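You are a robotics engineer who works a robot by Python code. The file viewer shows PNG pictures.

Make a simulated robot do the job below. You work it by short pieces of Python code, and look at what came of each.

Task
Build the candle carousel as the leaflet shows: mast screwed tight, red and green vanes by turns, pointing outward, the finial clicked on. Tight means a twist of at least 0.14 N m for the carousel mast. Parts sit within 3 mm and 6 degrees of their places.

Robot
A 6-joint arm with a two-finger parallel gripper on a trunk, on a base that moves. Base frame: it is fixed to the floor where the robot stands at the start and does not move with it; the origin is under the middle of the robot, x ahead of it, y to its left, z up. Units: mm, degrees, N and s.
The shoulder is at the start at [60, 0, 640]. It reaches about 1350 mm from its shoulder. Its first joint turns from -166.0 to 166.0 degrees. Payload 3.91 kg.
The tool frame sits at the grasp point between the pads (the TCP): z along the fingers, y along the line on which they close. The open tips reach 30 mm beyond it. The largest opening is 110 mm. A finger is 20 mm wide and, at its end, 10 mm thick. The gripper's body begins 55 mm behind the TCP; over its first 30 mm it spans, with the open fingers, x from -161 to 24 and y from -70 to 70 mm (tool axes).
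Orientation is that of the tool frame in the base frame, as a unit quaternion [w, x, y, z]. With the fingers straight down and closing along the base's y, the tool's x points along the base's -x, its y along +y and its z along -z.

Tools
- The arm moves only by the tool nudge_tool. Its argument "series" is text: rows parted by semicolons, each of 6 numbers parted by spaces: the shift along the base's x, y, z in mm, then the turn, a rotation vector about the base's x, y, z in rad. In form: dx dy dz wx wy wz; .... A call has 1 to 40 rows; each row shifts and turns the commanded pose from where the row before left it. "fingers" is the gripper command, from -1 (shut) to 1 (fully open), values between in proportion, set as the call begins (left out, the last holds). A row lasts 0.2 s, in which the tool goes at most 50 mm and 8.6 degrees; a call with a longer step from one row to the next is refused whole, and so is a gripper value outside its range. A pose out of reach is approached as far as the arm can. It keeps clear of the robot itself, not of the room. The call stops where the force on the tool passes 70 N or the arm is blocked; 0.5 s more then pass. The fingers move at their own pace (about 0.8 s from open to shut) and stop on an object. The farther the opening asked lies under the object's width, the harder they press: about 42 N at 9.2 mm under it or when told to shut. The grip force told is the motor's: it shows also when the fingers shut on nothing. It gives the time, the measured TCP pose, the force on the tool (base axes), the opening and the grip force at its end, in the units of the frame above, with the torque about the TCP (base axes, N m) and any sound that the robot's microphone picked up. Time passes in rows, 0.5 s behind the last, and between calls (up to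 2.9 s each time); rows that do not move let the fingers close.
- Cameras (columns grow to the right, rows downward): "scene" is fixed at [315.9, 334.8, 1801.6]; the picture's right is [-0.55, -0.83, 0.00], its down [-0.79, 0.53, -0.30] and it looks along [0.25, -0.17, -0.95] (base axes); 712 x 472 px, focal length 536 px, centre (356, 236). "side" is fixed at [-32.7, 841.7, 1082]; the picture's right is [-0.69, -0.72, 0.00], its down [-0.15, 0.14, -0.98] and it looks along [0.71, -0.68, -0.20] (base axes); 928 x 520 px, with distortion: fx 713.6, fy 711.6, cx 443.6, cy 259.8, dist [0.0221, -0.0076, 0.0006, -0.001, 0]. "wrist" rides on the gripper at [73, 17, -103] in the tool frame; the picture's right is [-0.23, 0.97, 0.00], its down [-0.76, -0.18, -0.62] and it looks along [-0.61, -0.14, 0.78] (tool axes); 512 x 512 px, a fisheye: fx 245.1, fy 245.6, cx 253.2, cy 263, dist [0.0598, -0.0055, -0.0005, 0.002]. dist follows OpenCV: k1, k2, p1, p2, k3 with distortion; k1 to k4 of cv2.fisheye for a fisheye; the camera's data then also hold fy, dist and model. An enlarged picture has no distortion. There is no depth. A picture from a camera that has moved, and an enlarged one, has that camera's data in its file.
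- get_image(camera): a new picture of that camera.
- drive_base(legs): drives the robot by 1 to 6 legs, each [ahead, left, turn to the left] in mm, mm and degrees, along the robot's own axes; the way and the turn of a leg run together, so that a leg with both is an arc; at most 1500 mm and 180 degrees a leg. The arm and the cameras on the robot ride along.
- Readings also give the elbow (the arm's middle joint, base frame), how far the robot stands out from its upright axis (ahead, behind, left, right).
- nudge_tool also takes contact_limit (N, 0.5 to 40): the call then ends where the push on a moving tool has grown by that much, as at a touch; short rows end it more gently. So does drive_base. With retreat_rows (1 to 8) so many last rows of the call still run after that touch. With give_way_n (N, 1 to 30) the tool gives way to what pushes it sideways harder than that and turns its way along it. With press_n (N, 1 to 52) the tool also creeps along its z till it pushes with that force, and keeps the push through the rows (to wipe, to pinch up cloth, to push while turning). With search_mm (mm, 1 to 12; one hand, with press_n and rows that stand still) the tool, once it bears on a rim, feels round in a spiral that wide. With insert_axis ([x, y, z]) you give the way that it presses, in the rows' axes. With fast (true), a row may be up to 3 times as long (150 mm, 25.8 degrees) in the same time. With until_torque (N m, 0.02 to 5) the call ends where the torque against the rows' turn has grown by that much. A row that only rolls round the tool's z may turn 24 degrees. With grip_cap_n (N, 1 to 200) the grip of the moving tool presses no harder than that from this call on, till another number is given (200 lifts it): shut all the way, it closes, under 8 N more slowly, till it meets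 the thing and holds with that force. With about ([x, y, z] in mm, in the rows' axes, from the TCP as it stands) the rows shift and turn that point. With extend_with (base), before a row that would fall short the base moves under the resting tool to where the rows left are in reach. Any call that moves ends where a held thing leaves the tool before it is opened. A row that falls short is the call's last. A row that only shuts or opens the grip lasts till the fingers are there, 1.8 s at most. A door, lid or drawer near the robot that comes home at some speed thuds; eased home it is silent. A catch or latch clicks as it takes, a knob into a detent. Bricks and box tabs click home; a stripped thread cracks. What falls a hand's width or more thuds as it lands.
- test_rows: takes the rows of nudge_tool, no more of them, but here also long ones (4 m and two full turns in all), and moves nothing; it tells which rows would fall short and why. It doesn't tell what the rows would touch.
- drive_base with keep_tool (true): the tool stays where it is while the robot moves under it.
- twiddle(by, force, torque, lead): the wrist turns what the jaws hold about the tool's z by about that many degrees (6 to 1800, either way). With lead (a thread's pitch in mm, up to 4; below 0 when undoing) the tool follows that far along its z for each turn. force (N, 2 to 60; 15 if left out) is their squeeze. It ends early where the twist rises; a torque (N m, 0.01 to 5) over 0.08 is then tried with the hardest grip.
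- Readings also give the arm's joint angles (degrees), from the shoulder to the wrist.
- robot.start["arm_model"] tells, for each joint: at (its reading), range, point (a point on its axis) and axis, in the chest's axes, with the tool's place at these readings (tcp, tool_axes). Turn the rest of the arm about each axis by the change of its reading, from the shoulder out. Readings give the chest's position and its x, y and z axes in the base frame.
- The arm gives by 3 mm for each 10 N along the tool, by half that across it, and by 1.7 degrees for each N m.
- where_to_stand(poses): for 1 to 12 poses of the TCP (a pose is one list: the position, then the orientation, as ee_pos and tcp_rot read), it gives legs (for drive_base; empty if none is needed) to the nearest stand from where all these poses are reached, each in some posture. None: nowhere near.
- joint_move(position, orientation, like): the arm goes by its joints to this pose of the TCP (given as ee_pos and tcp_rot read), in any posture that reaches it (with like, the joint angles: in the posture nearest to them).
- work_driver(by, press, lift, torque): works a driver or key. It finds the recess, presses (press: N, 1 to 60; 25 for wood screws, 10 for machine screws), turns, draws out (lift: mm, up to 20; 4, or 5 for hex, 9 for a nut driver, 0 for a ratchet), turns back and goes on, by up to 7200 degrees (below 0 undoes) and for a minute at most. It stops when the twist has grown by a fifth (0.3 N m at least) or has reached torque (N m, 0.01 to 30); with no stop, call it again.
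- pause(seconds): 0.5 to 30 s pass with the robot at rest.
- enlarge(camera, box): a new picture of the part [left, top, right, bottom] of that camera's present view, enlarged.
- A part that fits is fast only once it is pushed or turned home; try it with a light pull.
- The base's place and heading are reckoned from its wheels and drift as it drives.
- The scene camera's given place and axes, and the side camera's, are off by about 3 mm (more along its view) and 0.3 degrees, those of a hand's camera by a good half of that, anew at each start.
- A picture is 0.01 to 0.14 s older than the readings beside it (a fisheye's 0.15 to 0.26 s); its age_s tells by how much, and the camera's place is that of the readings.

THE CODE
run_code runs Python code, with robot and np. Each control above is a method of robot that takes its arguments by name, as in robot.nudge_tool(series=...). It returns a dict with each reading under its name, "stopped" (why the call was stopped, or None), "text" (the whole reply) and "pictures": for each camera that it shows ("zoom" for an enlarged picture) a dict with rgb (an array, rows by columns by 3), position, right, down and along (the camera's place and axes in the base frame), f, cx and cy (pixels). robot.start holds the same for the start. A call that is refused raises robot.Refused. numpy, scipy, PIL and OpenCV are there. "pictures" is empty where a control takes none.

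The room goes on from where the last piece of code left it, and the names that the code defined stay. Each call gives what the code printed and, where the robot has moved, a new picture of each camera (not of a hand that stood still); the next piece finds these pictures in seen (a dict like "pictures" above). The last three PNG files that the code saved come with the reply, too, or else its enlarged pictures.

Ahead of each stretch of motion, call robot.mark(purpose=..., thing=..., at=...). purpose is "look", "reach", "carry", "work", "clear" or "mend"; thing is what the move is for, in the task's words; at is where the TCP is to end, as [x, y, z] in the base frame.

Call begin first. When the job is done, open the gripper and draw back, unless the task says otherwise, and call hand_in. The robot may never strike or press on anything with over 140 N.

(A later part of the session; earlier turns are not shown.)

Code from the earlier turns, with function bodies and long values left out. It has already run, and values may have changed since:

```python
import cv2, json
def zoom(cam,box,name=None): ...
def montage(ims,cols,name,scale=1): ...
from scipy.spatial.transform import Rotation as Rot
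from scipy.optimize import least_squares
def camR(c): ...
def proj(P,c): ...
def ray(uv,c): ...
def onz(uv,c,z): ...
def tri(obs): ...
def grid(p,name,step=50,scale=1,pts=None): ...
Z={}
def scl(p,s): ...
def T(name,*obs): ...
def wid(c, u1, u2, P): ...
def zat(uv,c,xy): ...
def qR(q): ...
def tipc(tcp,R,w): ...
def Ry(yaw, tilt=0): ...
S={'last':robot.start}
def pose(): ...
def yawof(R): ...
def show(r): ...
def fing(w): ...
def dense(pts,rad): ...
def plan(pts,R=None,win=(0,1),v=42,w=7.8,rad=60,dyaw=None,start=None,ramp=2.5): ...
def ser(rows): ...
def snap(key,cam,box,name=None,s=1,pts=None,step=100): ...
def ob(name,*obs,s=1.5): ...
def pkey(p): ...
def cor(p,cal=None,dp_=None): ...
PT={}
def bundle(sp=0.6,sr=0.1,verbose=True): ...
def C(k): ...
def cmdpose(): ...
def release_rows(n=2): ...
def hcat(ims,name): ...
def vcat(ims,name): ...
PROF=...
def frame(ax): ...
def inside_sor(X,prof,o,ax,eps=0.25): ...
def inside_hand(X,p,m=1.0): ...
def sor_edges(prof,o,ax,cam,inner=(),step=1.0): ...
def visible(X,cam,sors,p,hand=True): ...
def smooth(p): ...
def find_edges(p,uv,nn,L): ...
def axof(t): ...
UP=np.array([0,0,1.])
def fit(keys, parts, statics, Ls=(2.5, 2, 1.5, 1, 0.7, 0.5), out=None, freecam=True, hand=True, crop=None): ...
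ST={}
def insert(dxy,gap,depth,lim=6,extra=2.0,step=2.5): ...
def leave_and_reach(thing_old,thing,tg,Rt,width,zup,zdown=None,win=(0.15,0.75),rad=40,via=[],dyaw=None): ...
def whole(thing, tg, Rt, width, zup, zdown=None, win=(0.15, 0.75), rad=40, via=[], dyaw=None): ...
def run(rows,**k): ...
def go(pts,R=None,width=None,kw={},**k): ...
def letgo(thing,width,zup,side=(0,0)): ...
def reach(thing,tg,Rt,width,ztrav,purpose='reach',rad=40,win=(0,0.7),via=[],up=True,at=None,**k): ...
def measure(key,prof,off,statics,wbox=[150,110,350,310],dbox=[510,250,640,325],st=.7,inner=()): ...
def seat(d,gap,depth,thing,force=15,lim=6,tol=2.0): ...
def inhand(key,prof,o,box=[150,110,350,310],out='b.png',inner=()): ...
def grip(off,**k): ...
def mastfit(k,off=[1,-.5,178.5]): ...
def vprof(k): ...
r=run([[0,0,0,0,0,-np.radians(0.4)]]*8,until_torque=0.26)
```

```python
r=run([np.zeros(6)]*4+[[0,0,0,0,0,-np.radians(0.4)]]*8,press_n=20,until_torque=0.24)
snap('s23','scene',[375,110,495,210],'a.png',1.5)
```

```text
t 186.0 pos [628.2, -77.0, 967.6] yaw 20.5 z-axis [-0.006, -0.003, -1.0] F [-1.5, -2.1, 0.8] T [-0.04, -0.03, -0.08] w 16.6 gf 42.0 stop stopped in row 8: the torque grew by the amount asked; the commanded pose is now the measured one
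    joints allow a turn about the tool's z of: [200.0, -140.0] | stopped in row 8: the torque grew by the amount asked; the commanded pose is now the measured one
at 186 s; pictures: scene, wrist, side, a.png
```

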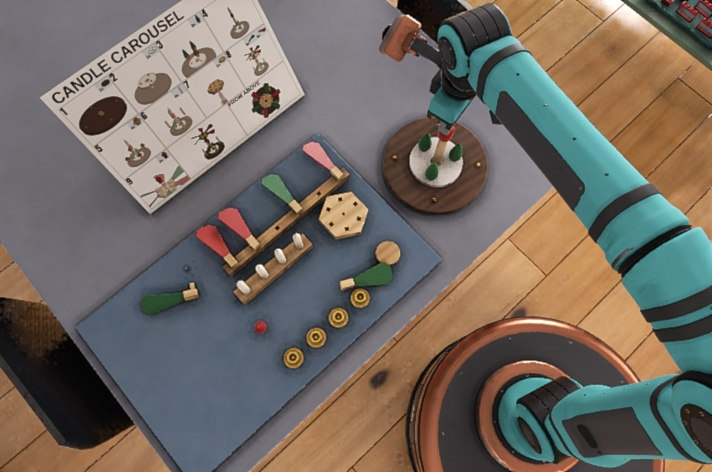

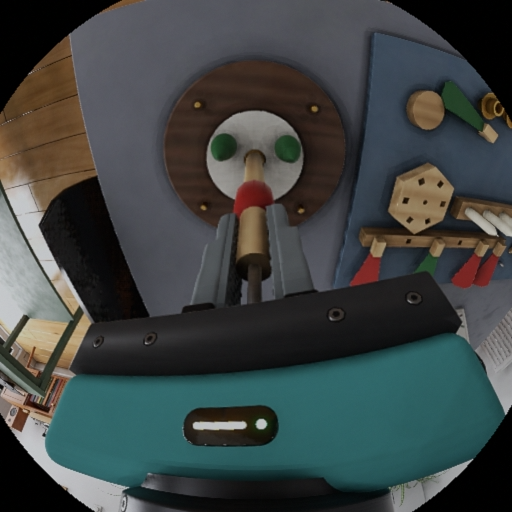

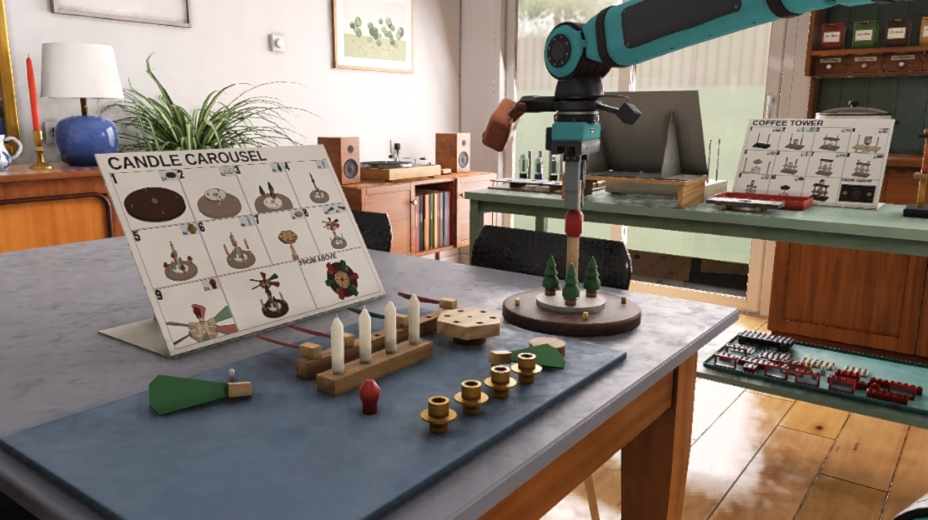

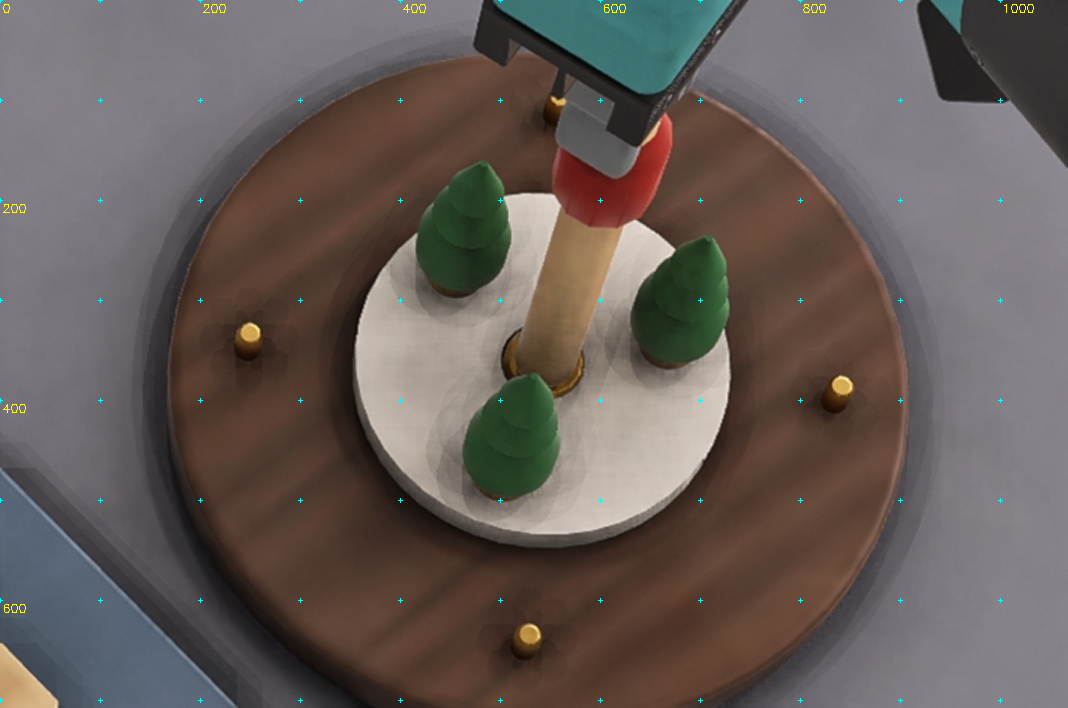

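```python
def boxd(q,lo,hi):
    lo=np.array(lo,float);hi=np.array(hi,float);d=np.maximum(lo-q,q-hi);return np.linalg.norm(np.maximum(d,0),axis=1)+np.minimum(d.max(1),0)
def handdist(X,p,R,w):
    q=R.inv().apply(X-p);qa=q.copy();qa[:,1]=np.abs(q[:,1]);h=w/2
    D={'finger':np.minimum(boxd(qa,[-10,h,3],[10,h+10.5,30]),boxd(qa,[-10.5,h,-42],[10.5,h+14,3])),'carriage':boxd(qa,[-12,h,-56],[12,h+17,-42]),
       'body':boxd(q,[-25,-62,-103],[25,62,-55]),'box':boxd(q,[-50,-25,-100],[-24,25,-57]),'housing':boxd(q,[-165,-66,-130],[-95,36,-53]),
       'bracket':boxd(q,[-100,-25,-140],[-30,20,-105]),'camera':np.minimum(boxd(q,[55,-3,-128],[100,38,-88]),boxd(q,[30,0,-140],[75,25,-112]))}
    D['flange']=np.hypot(np.maximum(np.hypot(q[:,0],q[:,1])-37,0),np.maximum(np.maximum(q[:,2]+100,-180-q[:,2]),0))
    W=p+R.apply([0,0,-205]);D['wrist']=np.linalg.norm(X-W,axis=1)-58
    sh=np.array([61.5,0,640.]);v=W-sh;L=np.linalg.norm(v);L1,L2=594.6,549.;a=(L1**2-L2**2+L*L)/(2*L);u=v/L;n=UP-u*u[2];n/=np.linalg.norm(n)
    E=sh+u*a+n*np.sqrt(max(L1**2-a*a,0));e=(E-W)/L2;t=np.clip((X-W)@e,0,L2);D['forearm']=np.linalg.norm(X-W-t[:,None]*e,axis=1)-46
    return D
def cloud(prof,o,step=4):
    out=[];pr=[(0,prof[0][1])]+list(prof)+[(0,prof[-1][1])]
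    for (r0,h0),(r1,h1) in zip(pr[:-1],pr[1:]):
        for t in np.linspace(0,1,int(np.hypot(r1-r0,h1-h0)/step)+2):
            r=r0+t*(r1-r0);a=np.linspace(0,2*np.pi,int(2*np.pi*r/step)+3,endpoint=False);out.append(np.c_[r*np.cos(a),r*np.sin(a),0*a+h0+t*(h1-h0)])
    return np.vstack(out)+o
OB={}
def check(w,held=None,skip=(),path=None,show_=6):
    Pi,Ri=path or S['plan'];best={}
    for i in range(len(Pi)-1):
        for t in ((0,.33,.66,1) if i==len(Pi)-2 else (0,.33,.66)):
            p=Pi[i]+t*(Pi[i+1]-Pi[i]);R=Rot.from_rotvec(t*(Ri[i+1]*Ri[i].inv()).as_rotvec())*Ri[i]
            for n,X in OB.items():
                if n in skip:continue
                D=handdist(X,p,R,w)
                if held is not None: D['held']=np.min([boxd(R.inv().apply(X-p),*b) for b in held],0)
                for k,d in D.items():
                    m=d.min()
                    if m<best.get((n,k),(1e9,))[0]:best[(n,k)]=(m,i)
    L=sorted(best.items(),key=lambda kv:kv[1][0])
    print('clearance:',', '.join('%s/%s %.0f@%d'%(k[0],k[1],v[0],v[1]) for k,v in L[:show_]),'rows',len(Pi)-1)
    return L[0][1][0]
OB['mast']=cloud(PROF['mast'],[628,-76.5,790.8])
for k in('g0','g1','g2'):OB[k]=cloud(PROF['tree'],ST[k][1])
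for i in range(4):
    OB['cand%d'%i]=cloud(PROF['candle']+[(.6,85),(.6,90)],PT['cand%d'%i]-[0,0,89.5]);OB['hold%d'%i]=cloud(PROF['holder'],PT['hold%d'%i]-[0,0,31.6])
OB['fin']=cloud(PROF['finial'],PT['fin']-[0,0,36])
def reach(thing,tg,Rt,width,ztrav,purpose='reach',rad=40,win=(0,0.7),via=[],up=True,at=None,held=None,skip=(),minc=3,dry=False,kw={},**k):
    c=S['cmd']
    pts=([[c[0],c[1],ztrav if up is True else up]] if up and (ztrav if up is True else up)-c[2]>15 else [])+list(via)+[[tg[0],tg[1],ztrav],np.array(tg)-[0,0,1]]
    rows=plan(pts,Rt,start=(c.copy(),pose()[1]),rad=rad,win=win,**k)
    m=check(width or S['last']['width'],held,skip)
    if dry:return rows
    assert m>minc,'too close'
    robot.mark(purpose=purpose,thing=thing,at=list(map(float,tg if at is None else at)))
    kk=dict(kw)
    if width:kk['fingers']=fing(width)
    return run(rows,**kk)
r=letgo('mast',34,1052)
t=PT['hold2'];tg=np.array([t[0],t[1],820.5])
r=reach('candle holder',tg,Ry(65),None,885,up=False,via=[[590,10,1052]],rad=50,skip=('hold2',))
off=inhand('w24','holder',t-[0,0,31.6],inner=[(7.2,31.6)])
snap('s24','scene',[375,110,495,210],None,1.5);snap('d24','side',[495,245,650,335],None,1);snap('d24b','side',[490,150,650,335],None,1)
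Rb=Rot.from_euler('z',-3,degrees=True);c0=PT['b4']
def mv(P): return Rb.apply(P-c0)+c0+[-1,-1.5,0]
parts=[dict(prof=PROF['bpeg'],o=mv(PT['b%d'%i]),so=2,st=.01) for i in range(4)]+[dict(prof=PROF['tree'],o=mv(ST[k][1]),so=2,st=.3) for k in('g0','g1','g2')]+[dict(prof=PROF['mast'],o=mv(np.array([628.7,-75.1,790.8])),so=2,st=.3)]
dpc,rr=fit(['s24','d24','d24b'],parts,[],freecam=False,out='c.png');print(*rr,sep='\n')
```

```text
t 188.5 pos [627.4, -77.7, 1050.0] yaw 20.5 z-axis [-0.006, -0.001, -1.0] F [0.0, 0.1, -0.4] T [0.0, -0.01, 0.01] w 33.5 gf 0.1 stop None
    joints allow a turn about the tool's z of: [200.0, -140.0]
    meas-cmd [-0.8 -0.7 -2. ]
clearance: mast/finger 13@1, cand0/housing 17@13, hold3/finger 19@13, hold1/finger 19@13, cand1/housing 38@13, cand2/housing 61@13 rows 14
t 192.3 pos [466.7, 272.7, 817.5] yaw 65.3 z-axis [0.0, 0.0, -1.0] F [-0.7, 0.4, -0.7] T [-0.03, 0.01, 0.0] w 33.5 gf 0.0 stop None
    joints allow a turn about the tool's z of: [200.0, -140.0]
    meas-cmd [-0.36  0.41 -2.  ]
part [465.43 270.48 772.46] in tool [ 2.55  0.22 45.04]
(array([681.36,  -8.09, 792.59]), array([-0.,  0.]))
(array([ 693.49, -130.25,  792.74]), array([0., 0.]))
(array([ 571.89, -143.69,  789.55]), array([-0.,  0.]))
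(array([559.4 , -20.81, 790.7 ]), array([-0.,  0.]))
(array([604.63, -44.3 , 790.12]), array([-0.33, -0.45]))
(array([ 611.56, -109.8 ,  790.1 ]), array([-0.47, -0.08]))
(array([665.03, -71.26, 790.32]), array([-0.55, -0.02]))
(array([627.34, -76.88, 791.26]), array([-0.19, -0.  ]))
at 192 s; pictures: scene, wrist, side, b.png, c.png
```

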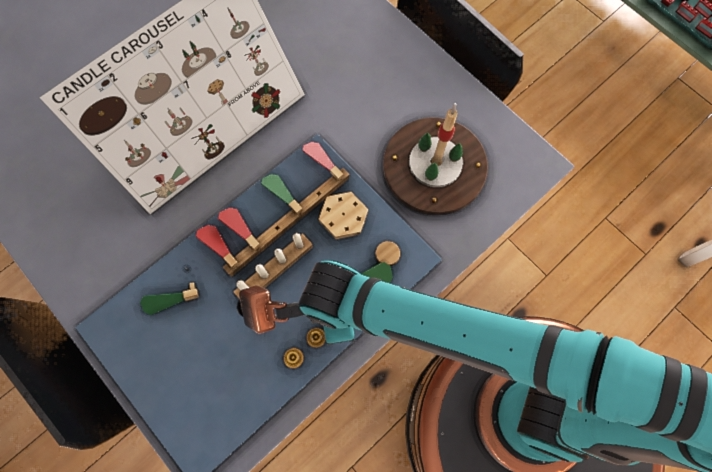

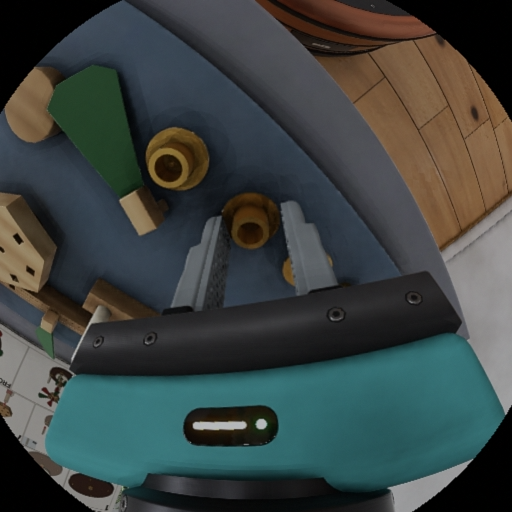

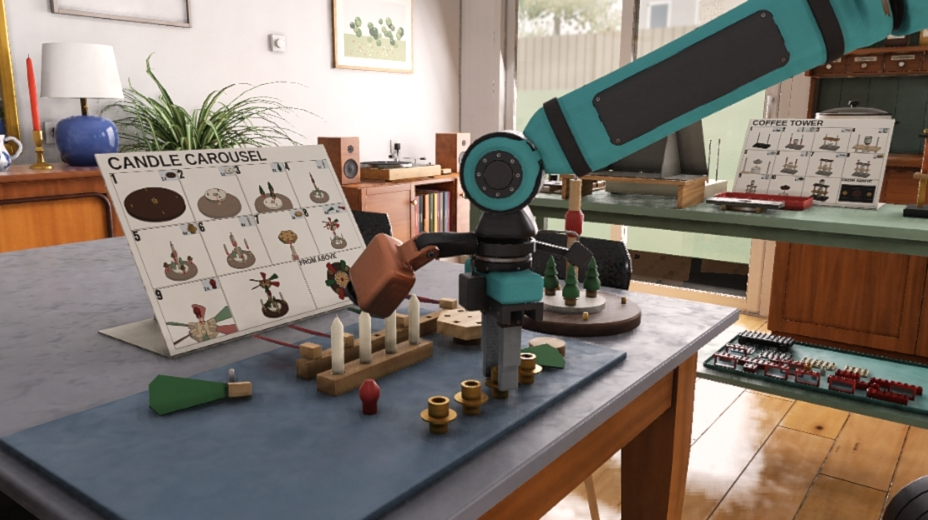

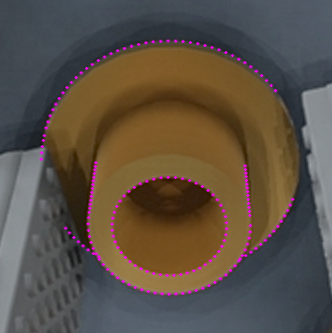

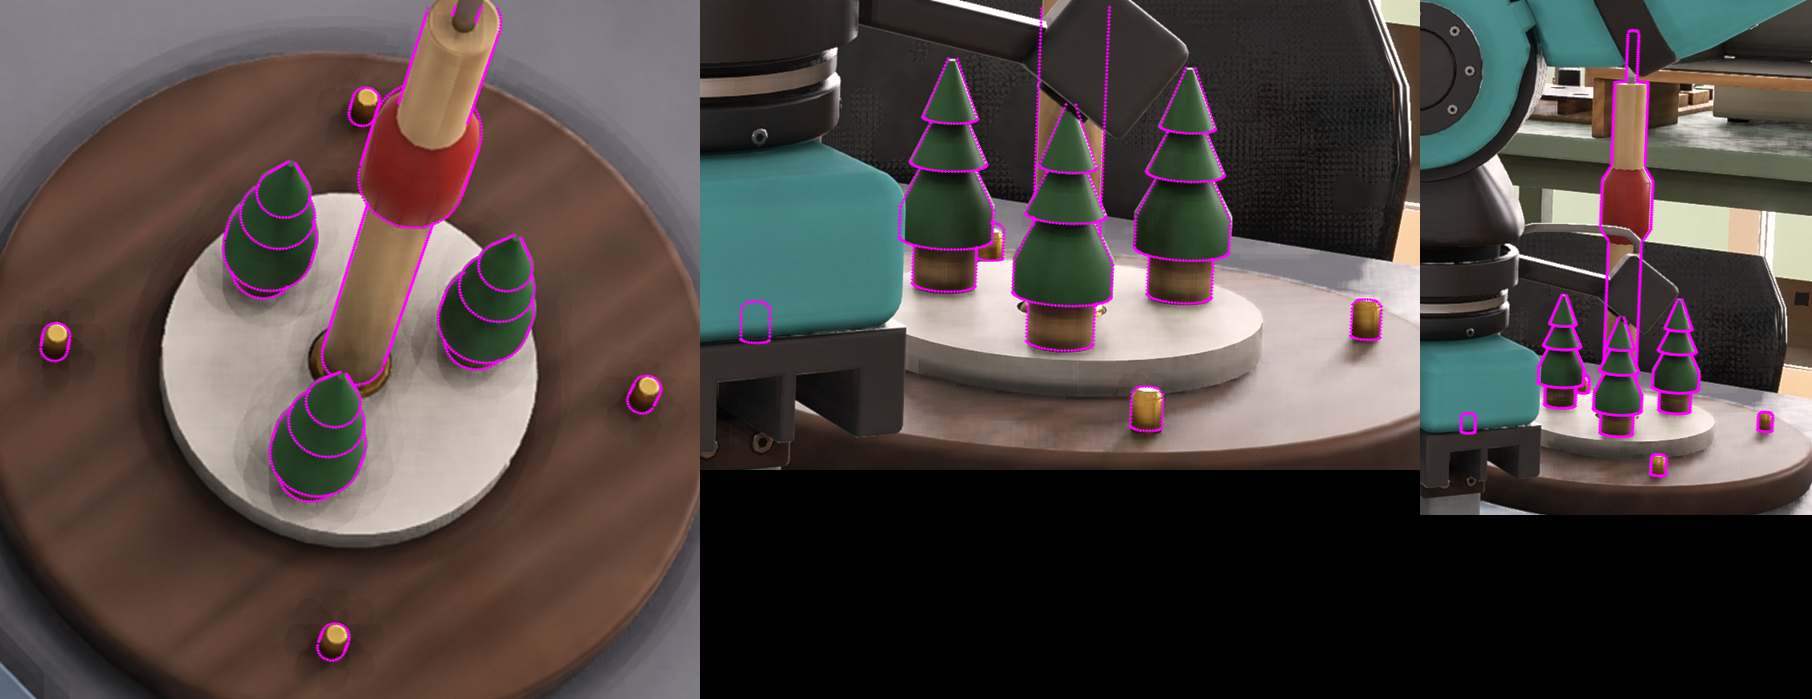

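```python
def pegtop(k,P):
    p=Z[k];u=proj(P,C(k))[0];x0,y0=int(u[0])-22,int(u[1])-22;w=p['rgb'][y0:y0+45,x0:x0+45].astype(float)
    m=((w[...,1]>150)&(w[...,0]-w[...,2]>60)).astype(float);yy,xx=np.mgrid[:45,:45]
    return onz((x0+(m*xx).sum()/m.sum(),y0+(m*yy).sum()/m.sum()),C(k),P[2])
B0=np.array([PT['b%d'%i] for i in range(4)]);print(B0)
old=np.array([pegtop('s_base',B0[i]) for i in range(4)]);new=np.array([pegtop('s24',mv(B0[i])) for i in range(4)]);print(old-B0,new)
def rigid2(A,B):
    a=A[:,:2]-A[:,:2].mean(0);b=B[:,:2]-B[:,:2].mean(0);th=np.arctan2((a[:,0]*b[:,1]-a[:,1]*b[:,0]).sum(),(a*b).sum())
    R_=Rot.from_euler('z',th);ca=np.r_[A[:,:2].mean(0),0];cb=np.r_[B[:,:2].mean(0),0]
    return (lambda P:R_.apply(P-ca)+cb),np.degrees(th),cb-ca
f,th,dt=rigid2(old,new);print(th,dt,f(old)-new)
BP=[f(B0[i]) for i in range(4)];MC=f(PT['b4']);print(BP,MC)
ST={'b%d'%i:(PROF['bpeg'],BP[i]) for i in range(4)}
for k,q in zip(('g0','g1','g2'),rr[4:7]):ST[k]=(PROF['tree'],q[0]);OB[k]=cloud(PROF['tree'],q[0])
ST['mast']=(PROF['mast'],np.r_[MC[:2],791.0]);OB['mast']=cloud(*ST['mast'])
PHI=[np.degrees(np.arctan2(*(b-MC)[1::-1])) for b in BP];print(PHI)
tcp,R=pose()
r=run([np.r_[R.apply([1.5,0,-2.0]),0,0,0]])
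r=run([np.zeros(6)],fingers=-1)
off=np.array([1,0,48.]);del OB['hold2']
HB=[([-18,-18,17],[18,18,49])]
Rt=Ry(PHI[3]-33);tg=BP[3]+[0,0,6]-Rt.apply(off)
if 17<r['width']<23:
    r=reach('candle holder',tg,Rt,None,885,'carry',at=tg-[0,0,16],held=HB,win=(.05,.7));print(tg)
    o=measure('25','holder',off,list(ST.values()),dbox=[505,250,650,335],inner=[(7.2,31.6)]);print(BP[3]-o)
```

```text
[[ 680.32   -5.16  790.31]
 [ 698.59 -126.97  790.25]
 [ 576.76 -145.24  790.05]
 [ 558.5   -23.33  790.11]]
[[ 0.15 -0.21  0.  ]
 [ 0.15 -0.16  0.  ]
 [ 0.13 -0.16  0.  ]
 [ 0.04 -0.27  0.  ]] [[ 682.33   -9.35  790.31]
 [ 694.47 -131.87  790.25]
 [ 571.83 -144.01  790.05]
 [ 559.62  -21.47  790.11]]
-2.87464686311339 [-1.6 -1.3  0. ] [[-0.01 -0.    0.  ]
 [-0.01 -0.    0.  ]
 [ 0.01 -0.01  0.  ]
 [ 0.01  0.02  0.  ]]
[array([682.18,  -9.13, 790.31]), array([ 694.32, -131.71,  790.25]), array([ 571.72, -143.85,  790.05]), array([559.6 , -21.18, 790.11])] [627.12 -76.44 803.  ]
[np.float64(50.714788045224985), np.float64(-39.43422954137766), np.float64(-129.41193950177393), np.float64(140.6997034738157)]
t 192.9 pos [466.2, 272.0, 819.0] yaw 65.3 z-axis [0.0, 0.0, -1.0] F [1.1, 0.5, 0.8] T [0.0, 0.0, 0.02] w 33.5 gf 0.1 stop None
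    joints allow a turn about the tool's z of: [200.0, -140.0]
    meas-cmd [-0.09  0.91 -2.1 ]
t 193.4 pos [465.7, 272.3, 818.9] yaw 65.3 z-axis [-0.001, 0.002, -1.0] F [0.4, 0.3, 0.7] T [-0.01, -0.02, 0.01] w 19.1 gf 42.1 stop None
    mean force: [0.42, 0.03, 0.2] | joints allow a turn about the tool's z of: [200.0, -140.0]
    meas-cmd [-0.55  0.85 -1.75]
clearance: g0/held 13@11, hold3/held 14@1, hold1/held 14@1, g0/finger 18@11, cand0/housing 18@0, hold3/finger 20@0 rows 12
t 196.3 pos [558.4, -21.8, 842.6] yaw 107.8 z-axis [0.001, 0.004, -1.0] F [-0.4, 0.1, -0.3] T [0.03, 0.0, -0.01] w 19.1 gf 41.8 stop None
    joints allow a turn about the tool's z of: [280.0, -60.0]
    meas-cmd [-0.9  -1.58 -0.51]
[559.3  -20.22 844.11]
cam [ 1.35  0.49  0.08 -1.07  0.76  2.95] part (array([559.58, -21.23, 792.98]), array([-1.06,  0.68])) in hand [ 0.07  0.24 49.69]
[ 0.02  0.06 -2.87]
at 196 s; pictures: scene, wrist, side, a.png
```

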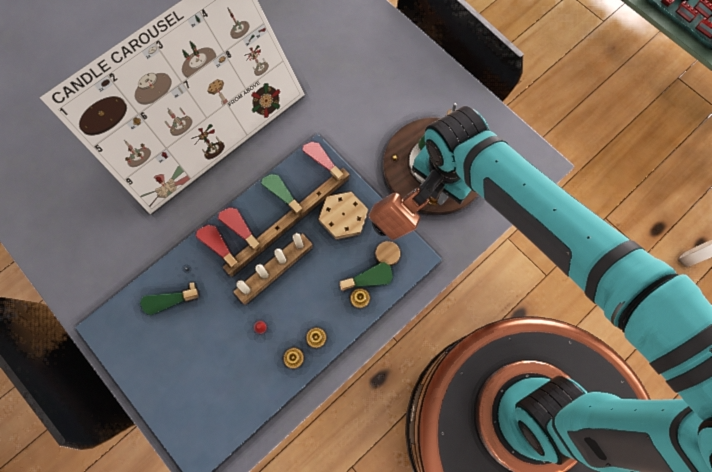

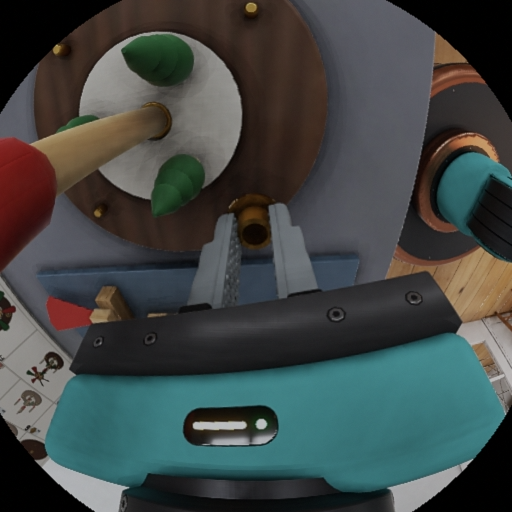

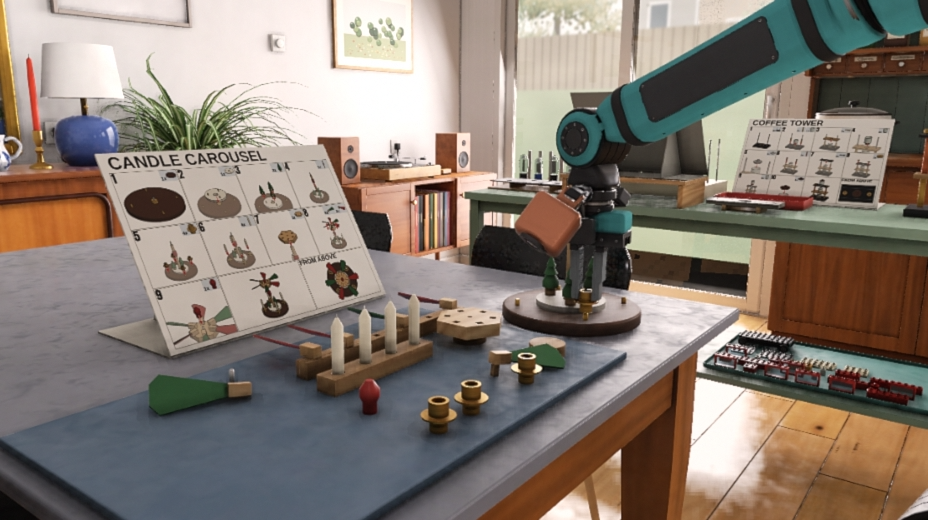

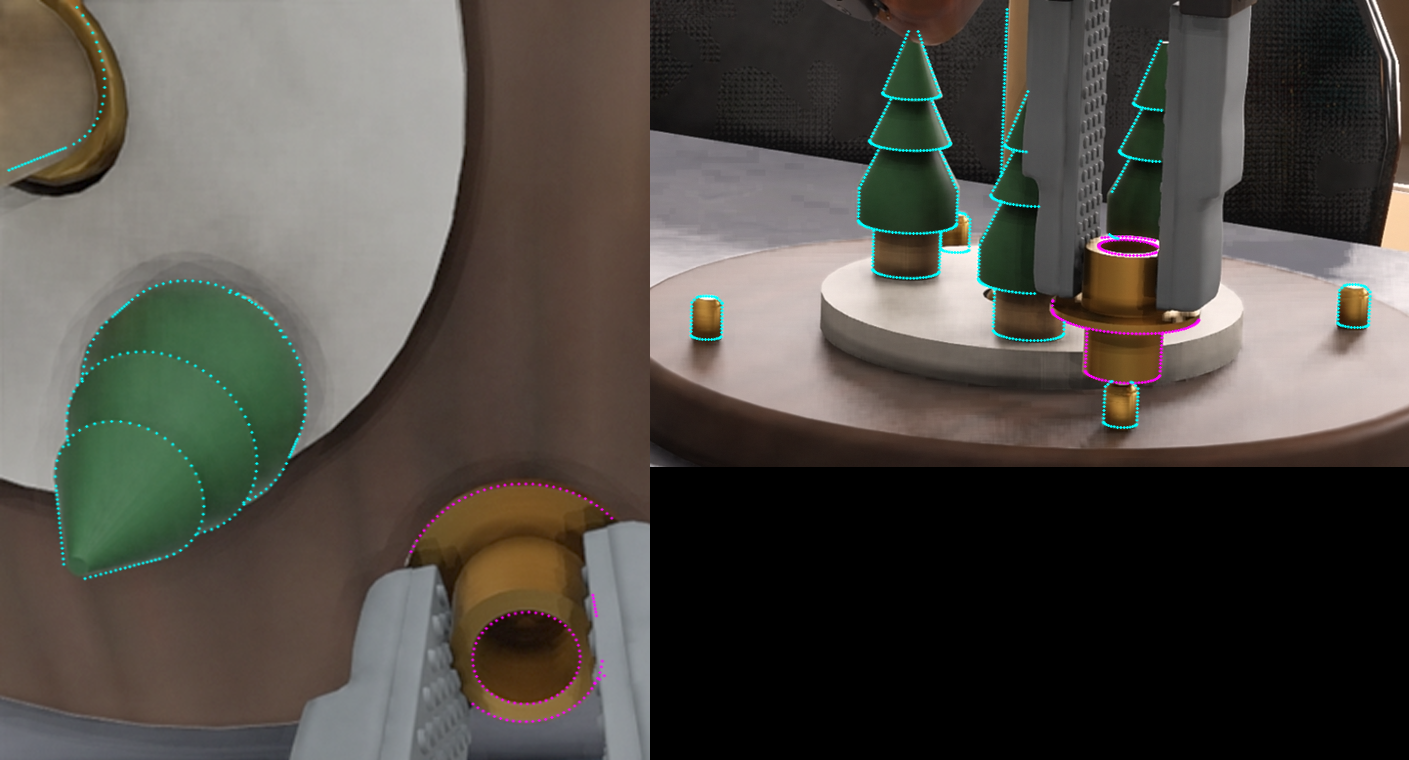

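```python
def full(key,cam='wrist',s=2):
    p=scl(robot.get_image(camera=cam)['pictures'][cam],s);p['tcp'],p['R']=pose();p['cam']=cam;p['w']=S['last']['width'];Z[key]=p;return p
p=full('w25f');p2=snap('w25g','wrist',[180,0,330,150],None,1.5)
tcp,R=pose()
dpc,res_=fit(['w25f','w25g','w25','d25'],[dict(prof=PROF['holder'],o=tcp+R.apply([0,0,49.5]),st=.3,inner=[(7.2,31.6)])],list(ST.values()),out='a.png',Ls=(4,3,2,1.5,1,.7))
print(dpc,res_,BP[3]-res_[0][0],R.inv().apply(res_[0][0]-tcp-dpc[:3]))
print(Z['w25']['position'],Z['w25']['right'],R.apply([-.23,.97,0]),tcp+R.apply([73,17,-103]))
```

```text
[ 0.89  0.47  3.01 -0.   -0.17  0.42] [(array([559.28, -19.45, 793.36]), array([-0.82,  0.24]))] [ 0.32 -1.72 -3.24] [-1.58 -0.47 52.26]
[564.5 -95.7 944.5] [-1.   -0.08 -0.  ] [-0.99 -0.08 -0.  ] [564.48 -96.95 945.27]
at 196 s; pictures: none, as the robot has not moved
```

View /workdir/runs/start0/a.png

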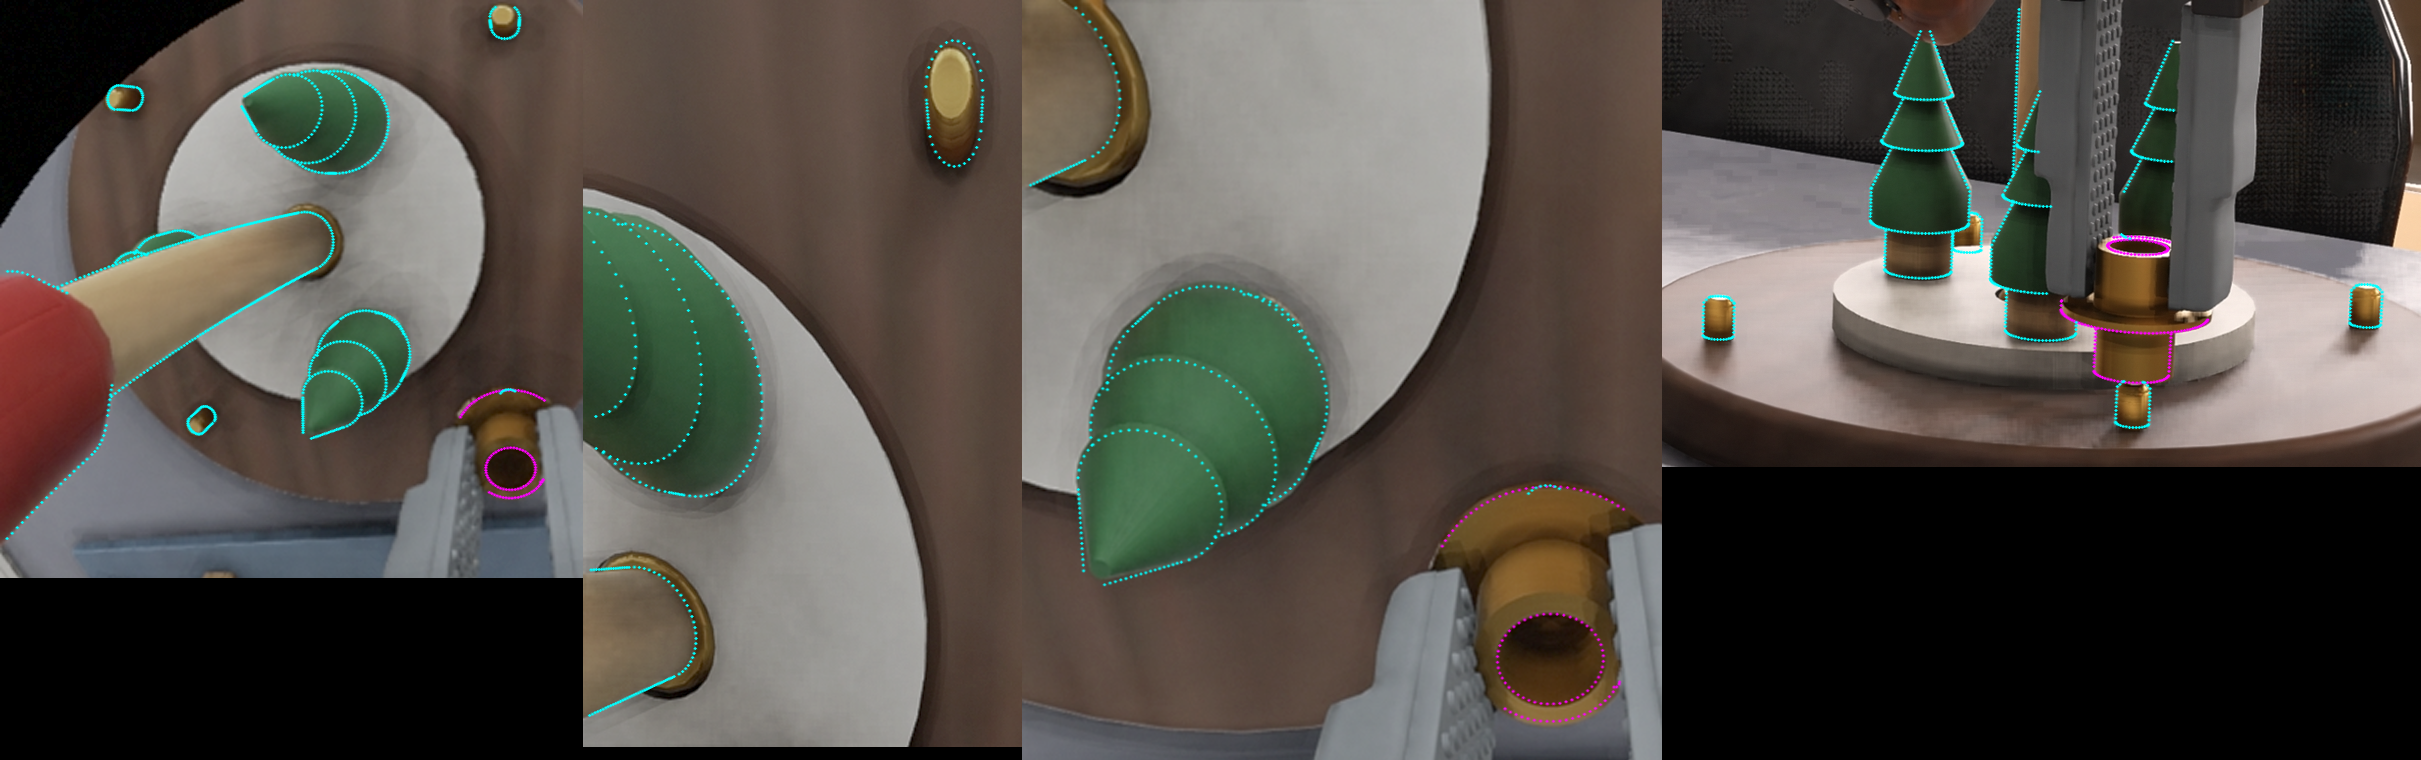

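```python
import inspect
PROF['mast']=[(9.05,0),(9.05,100),(13.9,107.5),(13.9,135),(9.05,142.5),(9.05,189),(3,189),(3,217),(2.1,218)]
ST['mast']=(PROF['mast'],ST['mast'][1])
PROF['tree'][:]=[(8.9,0),(8.9,13.4),(13.0,13.4),(13.0,22),(7.1,35.4),(10.5,35.4),(4.4,48.6),(7.45,48.6),(0.8,66.2)]
def fit(keys,parts,statics,Ls=(2.5,2,1.5,1,.7,.5),out=None,freecam=True,hand=True,crop=None,showk=None):
    x=np.zeros(6+5*len(parts));sig=np.r_[[.9]*3 if freecam else [1e-3]*3,[.25]*3 if freecam else [1e-3]*3,np.concatenate([np.r_[[q.get('so',4)]*3,[q.get('st',1)]*2] for q in parts]) if parts else []]
    x0=x.copy()
    if freecam:x0[2]=x[2]=0.6
    def objs(x): return [(q['prof'],q['o']+x[6+5*i:9+5*i],axof(q.get('t',np.zeros(2))+x[9+5*i:11+5*i]),q.get('inner',())) for i,q in enumerate(parts)]+[(s[0],np.array(s[1]),UP,s[2] if len(s)>2 else ()) for s in statics]
    for L in Ls:
        O=objs(x);data=[]
        for k in keys:
            p=Z[k];c=cor(p,None,x[:6]);H,W=p['rgb'].shape[:2]
            for j,(prof,o,ax,inn) in enumerate(O):
                if p['cam']!='wrist' and j>=len(parts) and not(out and L==Ls[-1]):continue
                P,Tn=sor_edges(prof,o,ax,c['position'],inn,step=1.0 if max(r for r,h in prof)<30 else 4)
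                if not len(P):continue
                F=frame(ax);X=o+P@F.T;uv=proj(X,c);m=(uv[:,0]>6)&(uv[:,0]<W-6)&(uv[:,1]>6)&(uv[:,1]<H-6)&((X-c['position'])@c['along']>15)
                if not m.any():continue
                m[m]=visible(X[m],c['position'],[q[:3] for q in O],p,hand)
                if not m.any():continue
                P,X,uv=P[m],X[m],uv[m];t2=proj(X+.05*Tn[m]@F.T,c)-uv;nn=np.c_[-t2[:,1],t2[:,0]];nn/=np.linalg.norm(nn,axis=1)[:,None]+1e-12
                ppm=c['f']/np.median(np.linalg.norm(X-c['position'],axis=1) if c.get('model')=='fisheye' else (X-c['position'])@c['along'])
                e,w=find_edges(p,uv,nn,max(2.5,np.ceil(L*ppm)));data.append((k,j,P,uv+nn*e[:,None],nn,w,ppm))
        def res(x):
            O=objs(x);R_=[];cs={k:cor(Z[k],None,x[:6]) for k in keys}
            for k,j,P,tg,nn,w,ppm in data:
                X=O[j][1]+P@frame(O[j][2]).T;e=((proj(X,cs[k])-tg)*nn).sum(1)/ppm/(0.15+L*.25)
                R_.append(np.sign(e)*np.sqrt(np.log1p(e*e))*w*np.sqrt(min(1,(10 if j<len(parts) else 6)/len(P)))*(1+L*.5))
            return np.concatenate(R_+[(x-x0)/sig])
        x=least_squares(res,x).x
    O=objs(x)
    if out:
        ims=[]
        for k in (showk or keys):
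            im=Z[k]['rgb'].copy();c=cor(Z[k],None,x[:6]);al=[]
            if Z[k]['cam']=='wrist': im=(255*(im/255.)**.7).astype(np.uint8)
            for kk,j,P,tg,nn,w,ppm in data:
                if kk!=k:continue
                for u in proj(O[j][1]+P@frame(O[j][2]).T,c):
                    cv2.circle(im,(int(u[0]*16),int(u[1]*16)),14,(255,0,255) if j<len(parts) else (0,255,255),-1,cv2.LINE_AA,4)
                    if j<len(parts) or not crop: al.append(u)
            if al:
                al=np.array(al);mg=crop or 40;lo=np.maximum(al.min(0)-mg,0).astype(int);hi=(al.max(0)+mg).astype(int);im=im[lo[1]:hi[1],lo[0]:hi[0]]
            if max(im.shape)>600: s_=600/max(im.shape);im=cv2.resize(im,None,fx=s_,fy=s_,interpolation=cv2.INTER_AREA)
            ims.append(im)
        hcat(ims,out)
    return x[:6],[(O[i][1],parts[i].get('t',np.zeros(2))+x[9+5*i:11+5*i]) for i in range(len(parts))]
dpc,res_=fit(['w25f','w25g','w25','d25'],[dict(prof=PROF['holder'],o=tcp+R.apply([0,0,49.5]),st=.3,inner=[(7.2,31.6)])],list(ST.values()))
d=BP[3]-res_[0][0];print(dpc,res_,d,R.inv().apply(res_[0][0]-tcp-dpc[:3]))
d[1]=np.clip(d[1],-1,0)
ok=seat(d[:2],3,10,'candle holder')
q=snap('d26','side',[505,250,650,335],'b.png',1)
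```

```text
[ 1.11  0.6   2.62 -0.19 -0.17  0.23] [(array([559.21, -19.48, 793.37]), array([-0.03,  0.02]))] [ 0.39 -1.69 -3.26] [-1.52 -0.14 51.86]
t 197.9 pos [560.3, -23.0, 829.9] yaw 107.8 z-axis [-0.001, 0.006, -1.0] F [0.3, -1.0, 4.4] T [0.02, 0.06, 0.04] w 19.1 gf 41.7 stop None
    joints allow a turn about the tool's z of: [280.0, -60.0]
    meas-cmd [ 0.97 -1.15  1.79]
sank 12.700000000000045 of 13
t 198.7 pos [560.3, -22.9, 829.9] yaw 107.8 z-axis [-0.002, 0.004, -1.0] F [-1.4, -1.7, 13.8] T [-0.07, 0.06, 0.04] w 19.1 gf 41.8 stop None
    mean force: [-0.21, -1.26, 10.93] | joints allow a turn about the tool's z of: [280.0, -60.0]
sank 12.700000000000045
at 199 s; pictures: scene, wrist, side, b.png
```

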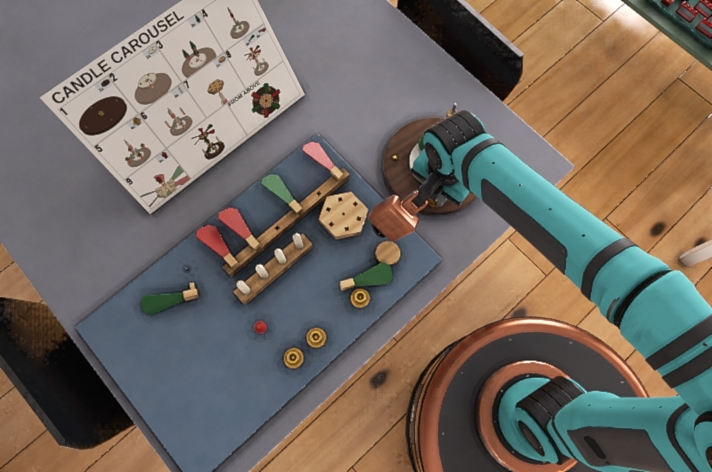

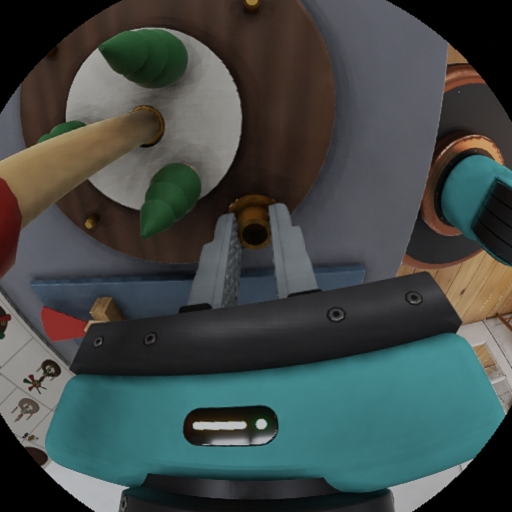

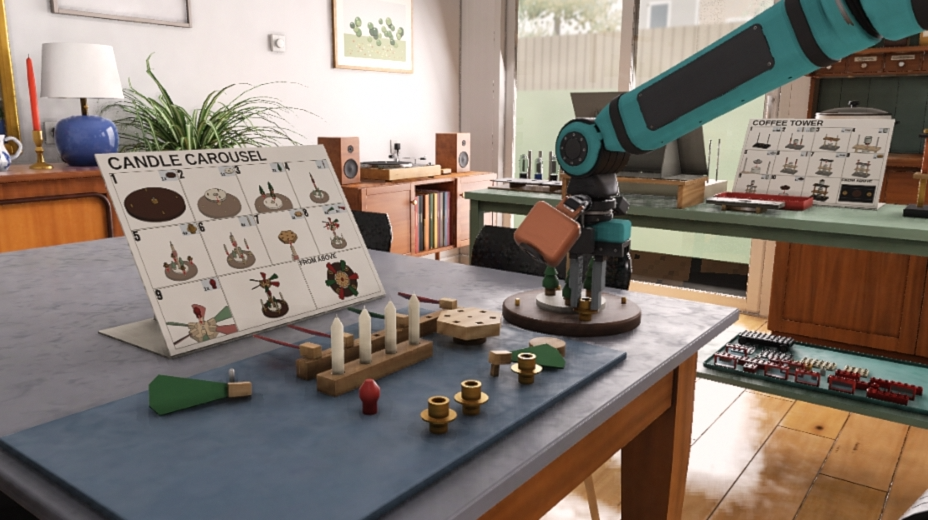

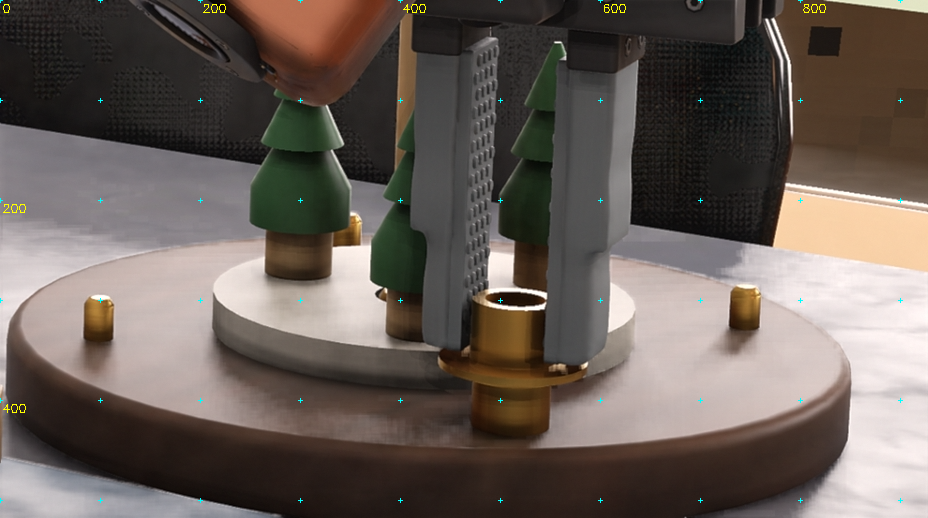

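```python
def polycloud(V,n=12):
    V=np.array(V);c=V.mean(0);out=[]
    for a,b in zip(V,np.roll(V,-1,0)):
        for t in np.linspace(0,1,n):
            for s in (1,.66,.33):out.append(c+s*(a+t*(b-a)-c))
    return np.array(out)
blk=np.array([[519.5,232.4,801],[512.9,209.6,801],[500.7,212.9,801],[507.4,236,801]])
OB['v2']=np.vstack([polycloud(blk),polycloud(blk-[0,0,14]),polycloud([PT['v2_%d'%i] for i in range(4)]+[[501,212,788],[512,209,795]],20)])
def placed(k,i):
    ST['b%d'%i]=(PROF['holder'],BP[i]-[0,0,10],[(7.2,31.6)]);OB['H%d'%i]=cloud(PROF['holder'],BP[i]-[0,0,10])
def measure(key,prof,off,statics,wbox=[150,110,350,310],dbox=[505,250,650,335],st=.3,inner=(),scene=None):
    snap('w'+key,'wrist',wbox,None,2);snap('d'+key,'side',dbox,None,1);full('w'+key+'f');keys=['w'+key,'d'+key]
    if scene: snap('s'+key,'scene',scene,None,1.5);keys.append('s'+key)
    tcp,R=pose()
    dpc,res_=fit(keys+['w'+key+'f'],[dict(prof=PROF[prof],o=tcp+R.apply(off),st=st,inner=inner)],statics,out='a.png',showk=keys,crop=150,Ls=(3.5,2.5,1.5,1,.7))
    print('cam',dpc,'part',res_[0],'in hand',R.inv().apply(res_[0][0]-tcp-dpc[:3]));return res_[0][0]
placed(0,3)
r=letgo('candle holder',34,862)
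def holder_run(k,i,yawpick,key,via1=[],via2=[],z1=880,z2=885,w1=(.15,.9),w2=(.05,.7),scene=None,up2=True):
    t=PT[k];tg=np.array([t[0],t[1],821.5])
    r=reach('candle holder',tg,Ry(yawpick),None,z1,up=False,via=via1,skip=(k,),win=w1,dyaw=yawpick-yawof(pose()[1]))
    off=inhand('w'+key+'p','holder',t-[0,0,31.6],inner=[(7.2,31.6)],out=None)
    assert abs(off[0])<5 and abs(off[1])<4.5
    r=grip(off);assert 17<r['width']<23;del OB[k]
    off=np.array([off[0]-1,0,pose()[0][2]-770.3]);Rt=Ry(PHI[i]-33);tg=BP[i]+[0,0,6]-Rt.apply(off)
    r=reach('candle holder',tg,Rt,None,z2,'carry',at=tg-[0,0,16],held=HB,win=w2,via=via2,up=up2,dyaw=PHI[i]-33-yawpick);print(tg)
    o=measure(key,'holder',off,list(ST.values()),inner=[(7.2,31.6)],scene=scene);d=BP[i]-o;print('to go',d);return d
d=holder_run('hold3',0,5,'27')
```

```text
t 199.9 pos [559.1, -22.6, 859.4] yaw 107.8 z-axis [-0.002, 0.004, -1.0] F [0.0, 0.2, 0.0] T [0.0, 0.02, 0.0] w 34.4 gf 0.0 stop None
    joints allow a turn about the tool's z of: [280.0, -60.0]
    meas-cmd [-1.2  0.3 -2.6]
clearance: v2/finger 8@17, cand3/housing 13@17, g0/finger 16@0, H3/finger 21@0, mast/body 32@0, mast/camera 35@0 rows 18
t 203.9 pos [475.3, 216.3, 820.7] yaw 4.6 z-axis [-0.006, -0.01, -1.0] F [-0.1, -0.4, -0.4] T [-0.01, -0.01, 0.01] w 34.4 gf 0.1 stop None
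    joints allow a turn about the tool's z of: [150.0, -190.0]
    meas-cmd [-0.21 -0.68  0.2 ]
part [473.22 215.72 767.99] in tool [ 1.78  0.1  52.72]
t 204.9 pos [477.3, 216.4, 821.1] yaw 4.6 z-axis [-0.006, -0.012, -1.0] F [1.0, 0.3, 2.6] T [-0.08, -0.05, 0.0] w 19.8 gf 41.8 stop None
    joints allow a turn about the tool's z of: [150.0, -190.0]
    meas-cmd [ 1.88 -0.39  0.6 ]
clearance: v2/held 1@1, v2/finger 9@0, cand3/housing 12@0, mast/body 27@9, g2/held 27@11, g2/finger 30@11 rows 12
Traceback (most recent call last):
  File "code52", line 29, in <module>
    d=holder_run('hold3',0,5,'27')
  File "code52", line 27, in holder_run
    r=reach('candle holder',tg,Rt,None,z2,'carry',at=tg-[0,0,16],held=HB,win=w2,via=via2,up=up2,dyaw=PHI[i]-33-yawpick);print(tg)
  File "code48", line 47, in reach
    assert m>minc,'too close'
           ^^^^^^
AssertionError: too close
at 205 s; pictures: scene, wrist, side, 178_zoom.png
```

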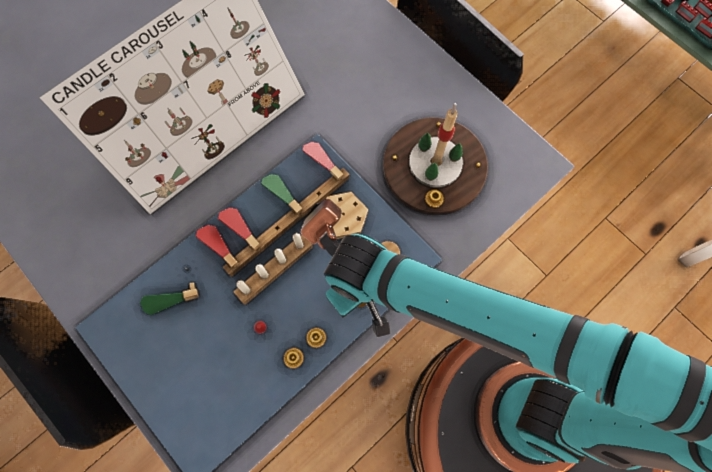

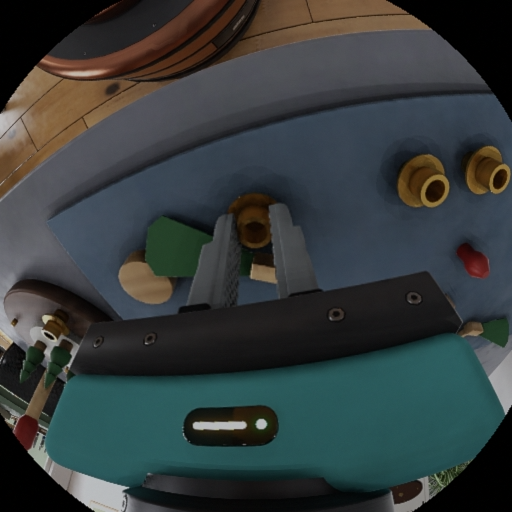

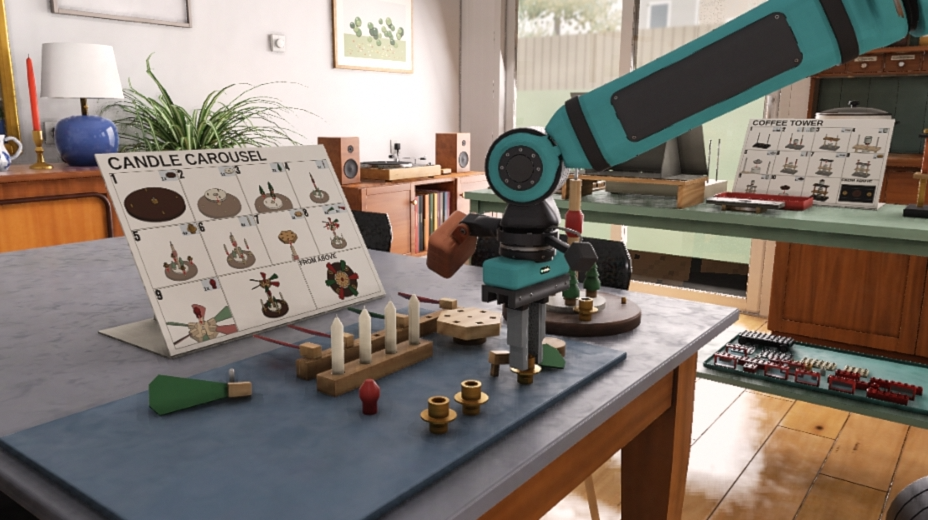

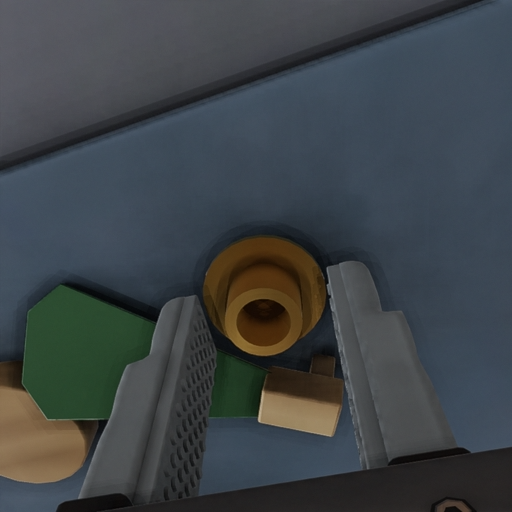

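```python
HB=[([-17,-10,30],[17,10,49]),([-10,-17,30],[10,17,49]),([-13,-13,17],[13,13,49])]
def holder_carry(i,key,off,yawpick,z2=890,w2=(.1,.7),via2=[],scene=None,up2=True,rad=30):
    Rt=Ry(PHI[i]-33);tg=BP[i]+[0,0,6]-Rt.apply(off)
    r=reach('candle holder',tg,Rt,None,z2,'carry',at=tg-[0,0,16],held=HB,win=w2,via=via2,up=up2,dyaw=PHI[i]-33-yawpick,rad=rad);print(tg)
    o=measure(key,'holder',off,list(ST.values()),inner=[(7.2,31.6)],scene=scene);d=BP[i]-o;print('to go',d);return d
def holder_pick(k,yawpick,key,via1=[],z1=880,w1=(.15,.9),up=False):
    t=PT[k];tg=np.array([t[0],t[1],821.0])
    r=reach('candle holder',tg,Ry(yawpick),None,z1,up=up,via=via1,skip=(k,),win=w1,dyaw=yawpick-yawof(pose()[1]))
    off=inhand('w'+key+'p','holder',t-[0,0,31.6],inner=[(7.2,31.6)],out=None)
    assert abs(off[0])<5 and abs(off[1])<4.5
    r=grip(off);assert 17<r['width']<23;del OB[k]
    return np.array([off[0],0,pose()[0][2]-770.])
d=holder_carry(0,'27',np.array([1.8,0,51.5]),4.6,via2=[[660,60,890]])
```

```text
clearance: v2/held 5@0, v2/finger 9@0, cand3/housing 12@0, g2/finger 30@11, mast/camera 32@11, g2/held 33@11 rows 12
t 207.7 pos [683.9, -8.4, 845.0] yaw 18.1 z-axis [-0.001, 0.008, -1.0] F [0.1, 1.1, 0.0] T [0.0, 0.01, 0.0] w 19.8 gf 42.0 stop None
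    joints allow a turn about the tool's z of: [190.0, -150.0]
    meas-cmd [ 0.01  0.18 -1.81]
[683.89  -8.58 847.81]
cam [ 0.65  0.4   2.7  -0.22  0.36  0.28] part (array([686.22,  -7.06, 794.41]), array([-0.01, -0.03])) in hand [-1.81 -0.04 53.3 ]
to go [-4.05 -2.07 -4.1 ]
at 208 s; pictures: scene, wrist, side, a.png
```

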